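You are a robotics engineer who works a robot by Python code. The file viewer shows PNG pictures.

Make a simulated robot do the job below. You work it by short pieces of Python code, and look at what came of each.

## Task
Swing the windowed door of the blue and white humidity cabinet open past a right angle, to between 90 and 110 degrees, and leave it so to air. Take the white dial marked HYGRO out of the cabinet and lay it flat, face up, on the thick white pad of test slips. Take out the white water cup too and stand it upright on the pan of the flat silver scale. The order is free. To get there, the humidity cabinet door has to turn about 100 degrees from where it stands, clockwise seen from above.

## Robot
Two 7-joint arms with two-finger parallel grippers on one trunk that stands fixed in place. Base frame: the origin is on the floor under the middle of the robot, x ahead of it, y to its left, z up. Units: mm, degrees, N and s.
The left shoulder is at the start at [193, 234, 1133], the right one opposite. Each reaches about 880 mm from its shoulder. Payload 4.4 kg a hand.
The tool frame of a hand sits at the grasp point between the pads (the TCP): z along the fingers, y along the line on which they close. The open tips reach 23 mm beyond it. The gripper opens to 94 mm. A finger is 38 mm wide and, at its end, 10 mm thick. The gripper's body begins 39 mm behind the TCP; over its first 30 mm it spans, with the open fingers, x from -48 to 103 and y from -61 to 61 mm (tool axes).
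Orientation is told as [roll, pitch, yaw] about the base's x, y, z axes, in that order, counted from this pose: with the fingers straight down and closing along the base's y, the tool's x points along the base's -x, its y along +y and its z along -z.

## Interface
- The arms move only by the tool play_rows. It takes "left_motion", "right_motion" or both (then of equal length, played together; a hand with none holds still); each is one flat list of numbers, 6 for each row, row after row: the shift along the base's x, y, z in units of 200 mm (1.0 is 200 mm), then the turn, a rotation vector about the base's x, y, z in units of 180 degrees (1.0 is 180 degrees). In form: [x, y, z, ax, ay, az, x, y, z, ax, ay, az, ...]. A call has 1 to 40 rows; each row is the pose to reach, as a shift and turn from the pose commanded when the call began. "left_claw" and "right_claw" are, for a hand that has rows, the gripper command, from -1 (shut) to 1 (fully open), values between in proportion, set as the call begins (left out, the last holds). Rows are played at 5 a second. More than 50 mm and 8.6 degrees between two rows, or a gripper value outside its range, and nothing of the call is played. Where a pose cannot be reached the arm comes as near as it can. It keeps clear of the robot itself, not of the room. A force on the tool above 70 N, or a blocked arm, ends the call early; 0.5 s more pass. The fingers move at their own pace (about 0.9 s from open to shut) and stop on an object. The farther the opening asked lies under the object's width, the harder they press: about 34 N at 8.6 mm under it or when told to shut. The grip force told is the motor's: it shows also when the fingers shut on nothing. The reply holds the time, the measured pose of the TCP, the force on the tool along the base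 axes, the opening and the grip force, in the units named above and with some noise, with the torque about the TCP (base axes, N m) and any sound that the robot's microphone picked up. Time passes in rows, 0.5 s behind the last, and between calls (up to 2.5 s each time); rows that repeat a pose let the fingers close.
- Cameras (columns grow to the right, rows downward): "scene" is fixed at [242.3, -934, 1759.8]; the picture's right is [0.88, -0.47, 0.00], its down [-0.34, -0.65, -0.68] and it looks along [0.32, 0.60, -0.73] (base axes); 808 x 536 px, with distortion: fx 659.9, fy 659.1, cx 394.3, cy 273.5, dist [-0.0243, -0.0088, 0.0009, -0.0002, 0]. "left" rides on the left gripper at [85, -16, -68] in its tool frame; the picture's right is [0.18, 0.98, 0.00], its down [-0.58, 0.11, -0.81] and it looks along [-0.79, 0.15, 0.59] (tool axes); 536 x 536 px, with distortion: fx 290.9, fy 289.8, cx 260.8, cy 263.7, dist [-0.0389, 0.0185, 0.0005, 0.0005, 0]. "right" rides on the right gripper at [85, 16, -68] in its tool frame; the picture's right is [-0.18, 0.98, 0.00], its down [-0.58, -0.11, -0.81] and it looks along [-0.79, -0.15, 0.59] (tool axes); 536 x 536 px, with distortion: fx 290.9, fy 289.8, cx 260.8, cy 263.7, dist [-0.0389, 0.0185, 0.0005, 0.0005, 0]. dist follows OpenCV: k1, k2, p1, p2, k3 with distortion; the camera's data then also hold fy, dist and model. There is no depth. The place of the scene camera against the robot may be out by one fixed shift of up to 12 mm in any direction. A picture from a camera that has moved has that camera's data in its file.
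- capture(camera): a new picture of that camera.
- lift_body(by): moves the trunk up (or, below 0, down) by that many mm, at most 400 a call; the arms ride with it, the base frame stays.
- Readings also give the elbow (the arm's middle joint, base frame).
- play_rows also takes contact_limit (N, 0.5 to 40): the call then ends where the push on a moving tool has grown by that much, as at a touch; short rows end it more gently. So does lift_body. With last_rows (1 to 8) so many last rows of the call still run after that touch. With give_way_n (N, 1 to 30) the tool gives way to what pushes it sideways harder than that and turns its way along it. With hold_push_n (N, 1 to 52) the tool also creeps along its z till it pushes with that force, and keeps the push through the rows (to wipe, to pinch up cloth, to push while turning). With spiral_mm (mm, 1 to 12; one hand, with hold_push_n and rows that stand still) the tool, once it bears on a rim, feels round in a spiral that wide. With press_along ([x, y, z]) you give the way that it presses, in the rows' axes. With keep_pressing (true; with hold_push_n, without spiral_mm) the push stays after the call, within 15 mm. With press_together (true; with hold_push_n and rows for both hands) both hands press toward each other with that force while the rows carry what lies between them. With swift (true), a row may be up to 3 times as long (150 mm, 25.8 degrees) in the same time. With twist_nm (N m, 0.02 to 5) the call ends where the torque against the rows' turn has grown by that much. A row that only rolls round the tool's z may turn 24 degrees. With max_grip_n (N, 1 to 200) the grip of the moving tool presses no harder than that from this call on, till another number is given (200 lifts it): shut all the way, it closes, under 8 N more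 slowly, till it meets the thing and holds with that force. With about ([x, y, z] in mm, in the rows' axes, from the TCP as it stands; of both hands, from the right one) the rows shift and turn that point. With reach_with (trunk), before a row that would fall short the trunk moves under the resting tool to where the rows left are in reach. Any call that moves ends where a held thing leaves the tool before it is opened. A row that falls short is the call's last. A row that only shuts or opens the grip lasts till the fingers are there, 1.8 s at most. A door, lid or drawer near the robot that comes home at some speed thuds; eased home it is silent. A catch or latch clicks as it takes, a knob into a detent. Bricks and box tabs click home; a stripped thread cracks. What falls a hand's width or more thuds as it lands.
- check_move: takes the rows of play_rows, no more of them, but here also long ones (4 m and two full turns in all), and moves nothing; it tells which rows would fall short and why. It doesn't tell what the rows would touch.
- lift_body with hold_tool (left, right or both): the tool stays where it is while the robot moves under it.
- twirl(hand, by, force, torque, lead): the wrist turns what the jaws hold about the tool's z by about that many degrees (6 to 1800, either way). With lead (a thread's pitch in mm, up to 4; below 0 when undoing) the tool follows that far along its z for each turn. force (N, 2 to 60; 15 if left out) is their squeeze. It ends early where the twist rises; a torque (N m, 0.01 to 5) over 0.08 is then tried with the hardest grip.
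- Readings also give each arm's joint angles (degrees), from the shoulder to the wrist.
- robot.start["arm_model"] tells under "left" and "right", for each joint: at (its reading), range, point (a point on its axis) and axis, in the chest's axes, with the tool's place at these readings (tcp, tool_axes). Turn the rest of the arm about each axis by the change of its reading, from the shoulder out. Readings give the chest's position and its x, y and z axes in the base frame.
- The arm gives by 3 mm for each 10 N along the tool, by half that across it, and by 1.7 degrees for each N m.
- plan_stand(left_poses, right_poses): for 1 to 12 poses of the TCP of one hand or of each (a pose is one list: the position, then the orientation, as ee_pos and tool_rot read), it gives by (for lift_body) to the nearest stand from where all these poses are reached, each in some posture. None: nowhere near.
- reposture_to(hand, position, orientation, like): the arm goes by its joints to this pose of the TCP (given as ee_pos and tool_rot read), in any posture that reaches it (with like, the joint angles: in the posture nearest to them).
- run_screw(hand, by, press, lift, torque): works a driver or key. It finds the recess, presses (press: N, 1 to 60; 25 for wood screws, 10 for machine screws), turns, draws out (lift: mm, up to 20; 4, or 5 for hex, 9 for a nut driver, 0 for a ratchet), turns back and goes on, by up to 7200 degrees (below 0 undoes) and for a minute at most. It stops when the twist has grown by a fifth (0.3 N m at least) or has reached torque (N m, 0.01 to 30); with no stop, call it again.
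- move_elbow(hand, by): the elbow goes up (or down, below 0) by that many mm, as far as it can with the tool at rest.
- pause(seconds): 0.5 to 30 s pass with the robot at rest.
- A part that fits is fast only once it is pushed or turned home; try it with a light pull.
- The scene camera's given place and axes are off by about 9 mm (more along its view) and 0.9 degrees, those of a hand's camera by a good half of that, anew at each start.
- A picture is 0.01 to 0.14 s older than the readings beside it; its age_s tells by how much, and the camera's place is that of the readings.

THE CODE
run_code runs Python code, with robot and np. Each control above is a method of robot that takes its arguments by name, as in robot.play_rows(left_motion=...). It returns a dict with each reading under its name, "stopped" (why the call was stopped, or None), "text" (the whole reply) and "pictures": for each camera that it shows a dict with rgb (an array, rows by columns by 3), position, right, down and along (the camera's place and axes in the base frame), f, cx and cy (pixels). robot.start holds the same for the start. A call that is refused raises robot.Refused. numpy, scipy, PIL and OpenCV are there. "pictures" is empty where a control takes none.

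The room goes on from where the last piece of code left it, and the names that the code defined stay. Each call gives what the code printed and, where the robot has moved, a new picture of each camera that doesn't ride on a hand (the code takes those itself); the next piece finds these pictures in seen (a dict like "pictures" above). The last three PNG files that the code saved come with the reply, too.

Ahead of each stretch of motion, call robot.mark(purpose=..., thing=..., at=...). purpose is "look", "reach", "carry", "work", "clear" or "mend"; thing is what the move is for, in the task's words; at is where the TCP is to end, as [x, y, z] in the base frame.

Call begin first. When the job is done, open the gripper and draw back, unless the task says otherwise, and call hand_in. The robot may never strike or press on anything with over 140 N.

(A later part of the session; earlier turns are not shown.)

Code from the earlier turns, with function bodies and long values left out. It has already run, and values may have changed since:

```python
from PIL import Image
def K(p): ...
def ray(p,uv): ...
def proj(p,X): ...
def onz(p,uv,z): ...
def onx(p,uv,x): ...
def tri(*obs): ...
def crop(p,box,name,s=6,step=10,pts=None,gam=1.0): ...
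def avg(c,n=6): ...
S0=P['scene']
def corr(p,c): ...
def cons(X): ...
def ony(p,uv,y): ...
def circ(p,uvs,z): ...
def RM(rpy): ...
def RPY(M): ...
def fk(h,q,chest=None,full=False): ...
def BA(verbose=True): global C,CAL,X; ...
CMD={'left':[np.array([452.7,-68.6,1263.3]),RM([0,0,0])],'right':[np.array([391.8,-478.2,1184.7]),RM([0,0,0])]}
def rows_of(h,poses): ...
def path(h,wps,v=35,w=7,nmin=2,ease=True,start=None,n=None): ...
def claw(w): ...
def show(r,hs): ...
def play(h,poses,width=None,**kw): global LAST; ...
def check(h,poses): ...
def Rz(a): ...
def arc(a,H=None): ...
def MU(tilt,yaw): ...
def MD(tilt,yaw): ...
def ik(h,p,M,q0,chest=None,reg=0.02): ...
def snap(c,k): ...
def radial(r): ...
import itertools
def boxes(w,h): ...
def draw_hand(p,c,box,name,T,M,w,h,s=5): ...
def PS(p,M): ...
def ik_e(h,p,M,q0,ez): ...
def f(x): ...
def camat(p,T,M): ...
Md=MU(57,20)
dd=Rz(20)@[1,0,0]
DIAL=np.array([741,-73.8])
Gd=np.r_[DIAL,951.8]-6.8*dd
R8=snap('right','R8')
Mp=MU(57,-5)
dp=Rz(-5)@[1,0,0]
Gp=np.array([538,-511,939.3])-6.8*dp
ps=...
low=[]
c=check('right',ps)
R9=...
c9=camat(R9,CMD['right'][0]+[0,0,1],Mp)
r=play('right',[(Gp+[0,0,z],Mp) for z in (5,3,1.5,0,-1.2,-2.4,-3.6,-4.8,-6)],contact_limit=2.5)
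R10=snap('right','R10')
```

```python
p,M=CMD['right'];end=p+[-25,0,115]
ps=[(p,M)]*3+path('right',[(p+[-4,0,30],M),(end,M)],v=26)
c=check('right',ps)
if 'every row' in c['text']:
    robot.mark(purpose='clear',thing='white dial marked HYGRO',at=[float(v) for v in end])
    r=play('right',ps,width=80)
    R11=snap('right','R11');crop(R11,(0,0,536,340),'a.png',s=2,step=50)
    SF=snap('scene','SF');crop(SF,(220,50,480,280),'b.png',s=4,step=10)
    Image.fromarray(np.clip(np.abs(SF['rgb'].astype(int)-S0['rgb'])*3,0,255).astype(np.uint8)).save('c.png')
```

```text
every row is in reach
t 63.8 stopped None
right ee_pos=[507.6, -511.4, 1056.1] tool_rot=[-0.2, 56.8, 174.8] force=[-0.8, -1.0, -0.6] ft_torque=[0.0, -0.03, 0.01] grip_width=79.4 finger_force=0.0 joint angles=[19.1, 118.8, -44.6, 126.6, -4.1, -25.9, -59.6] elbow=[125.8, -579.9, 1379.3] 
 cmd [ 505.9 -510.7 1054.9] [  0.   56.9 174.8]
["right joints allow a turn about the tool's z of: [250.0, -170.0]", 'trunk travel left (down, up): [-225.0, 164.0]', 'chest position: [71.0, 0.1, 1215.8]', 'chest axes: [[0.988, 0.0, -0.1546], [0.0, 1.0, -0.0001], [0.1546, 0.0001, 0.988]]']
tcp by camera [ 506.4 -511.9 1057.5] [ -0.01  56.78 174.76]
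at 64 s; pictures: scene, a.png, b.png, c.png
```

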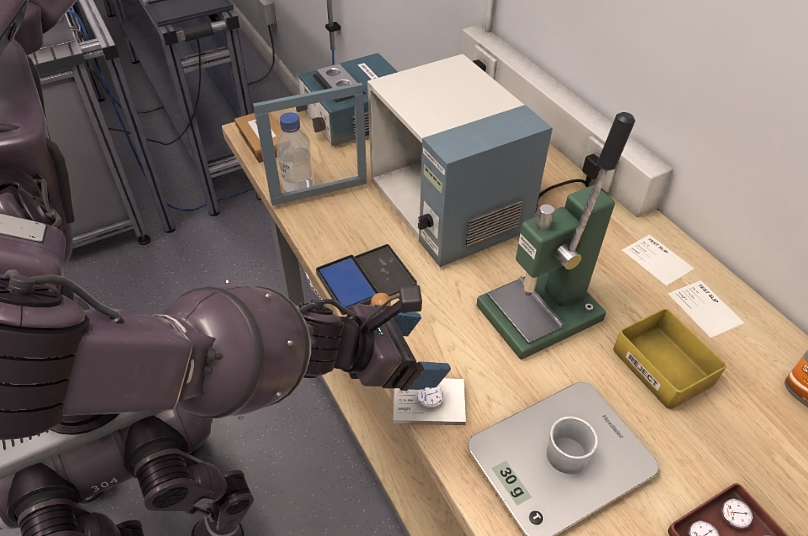

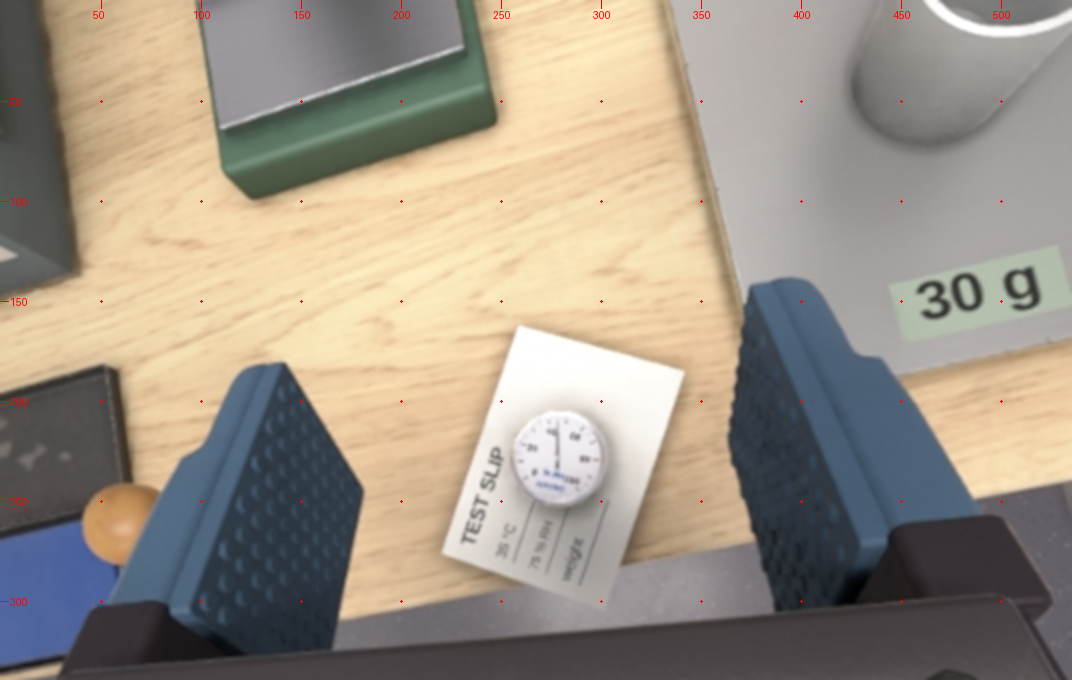

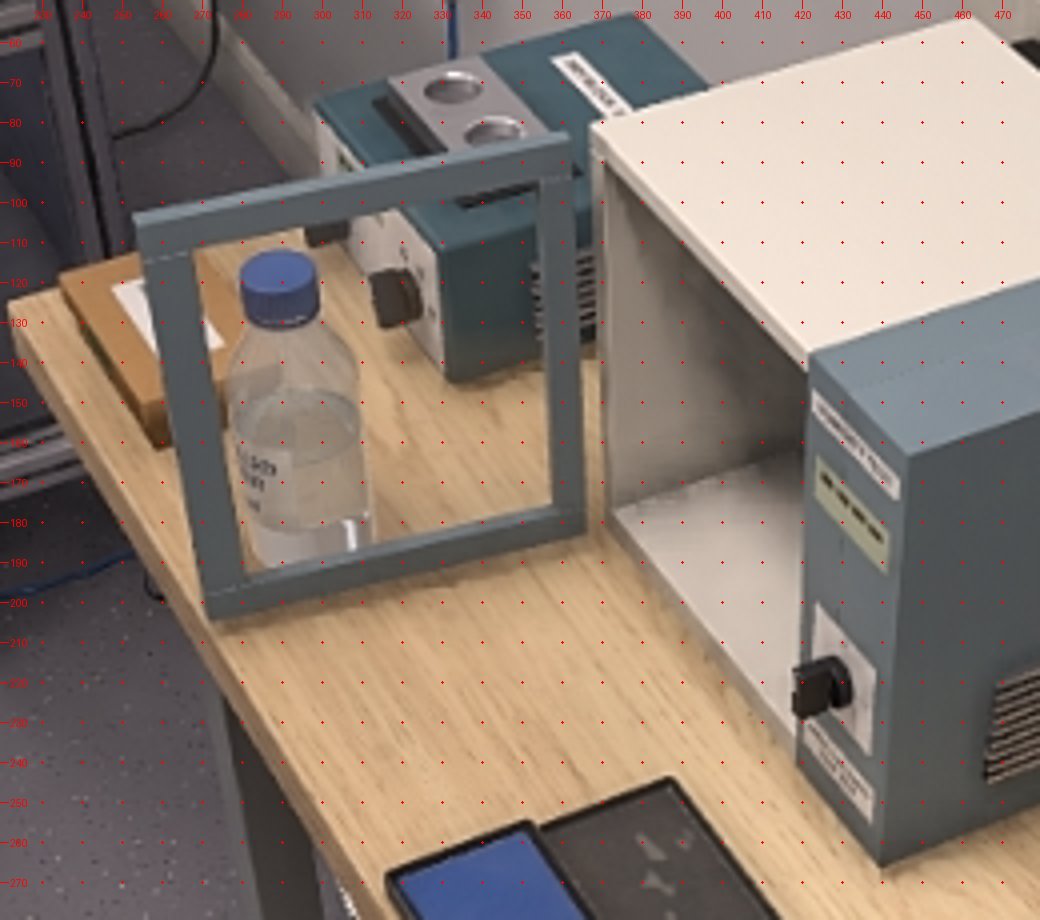

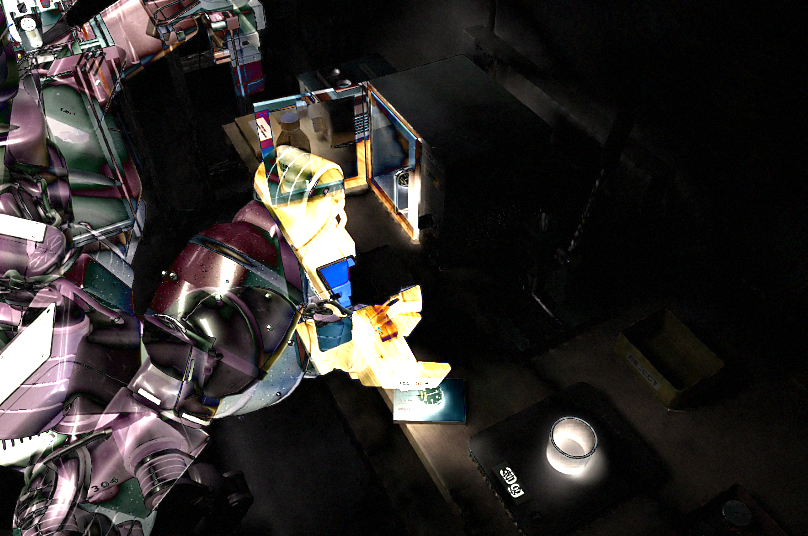

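Request:
hand_in()

```text
Handed in.
```

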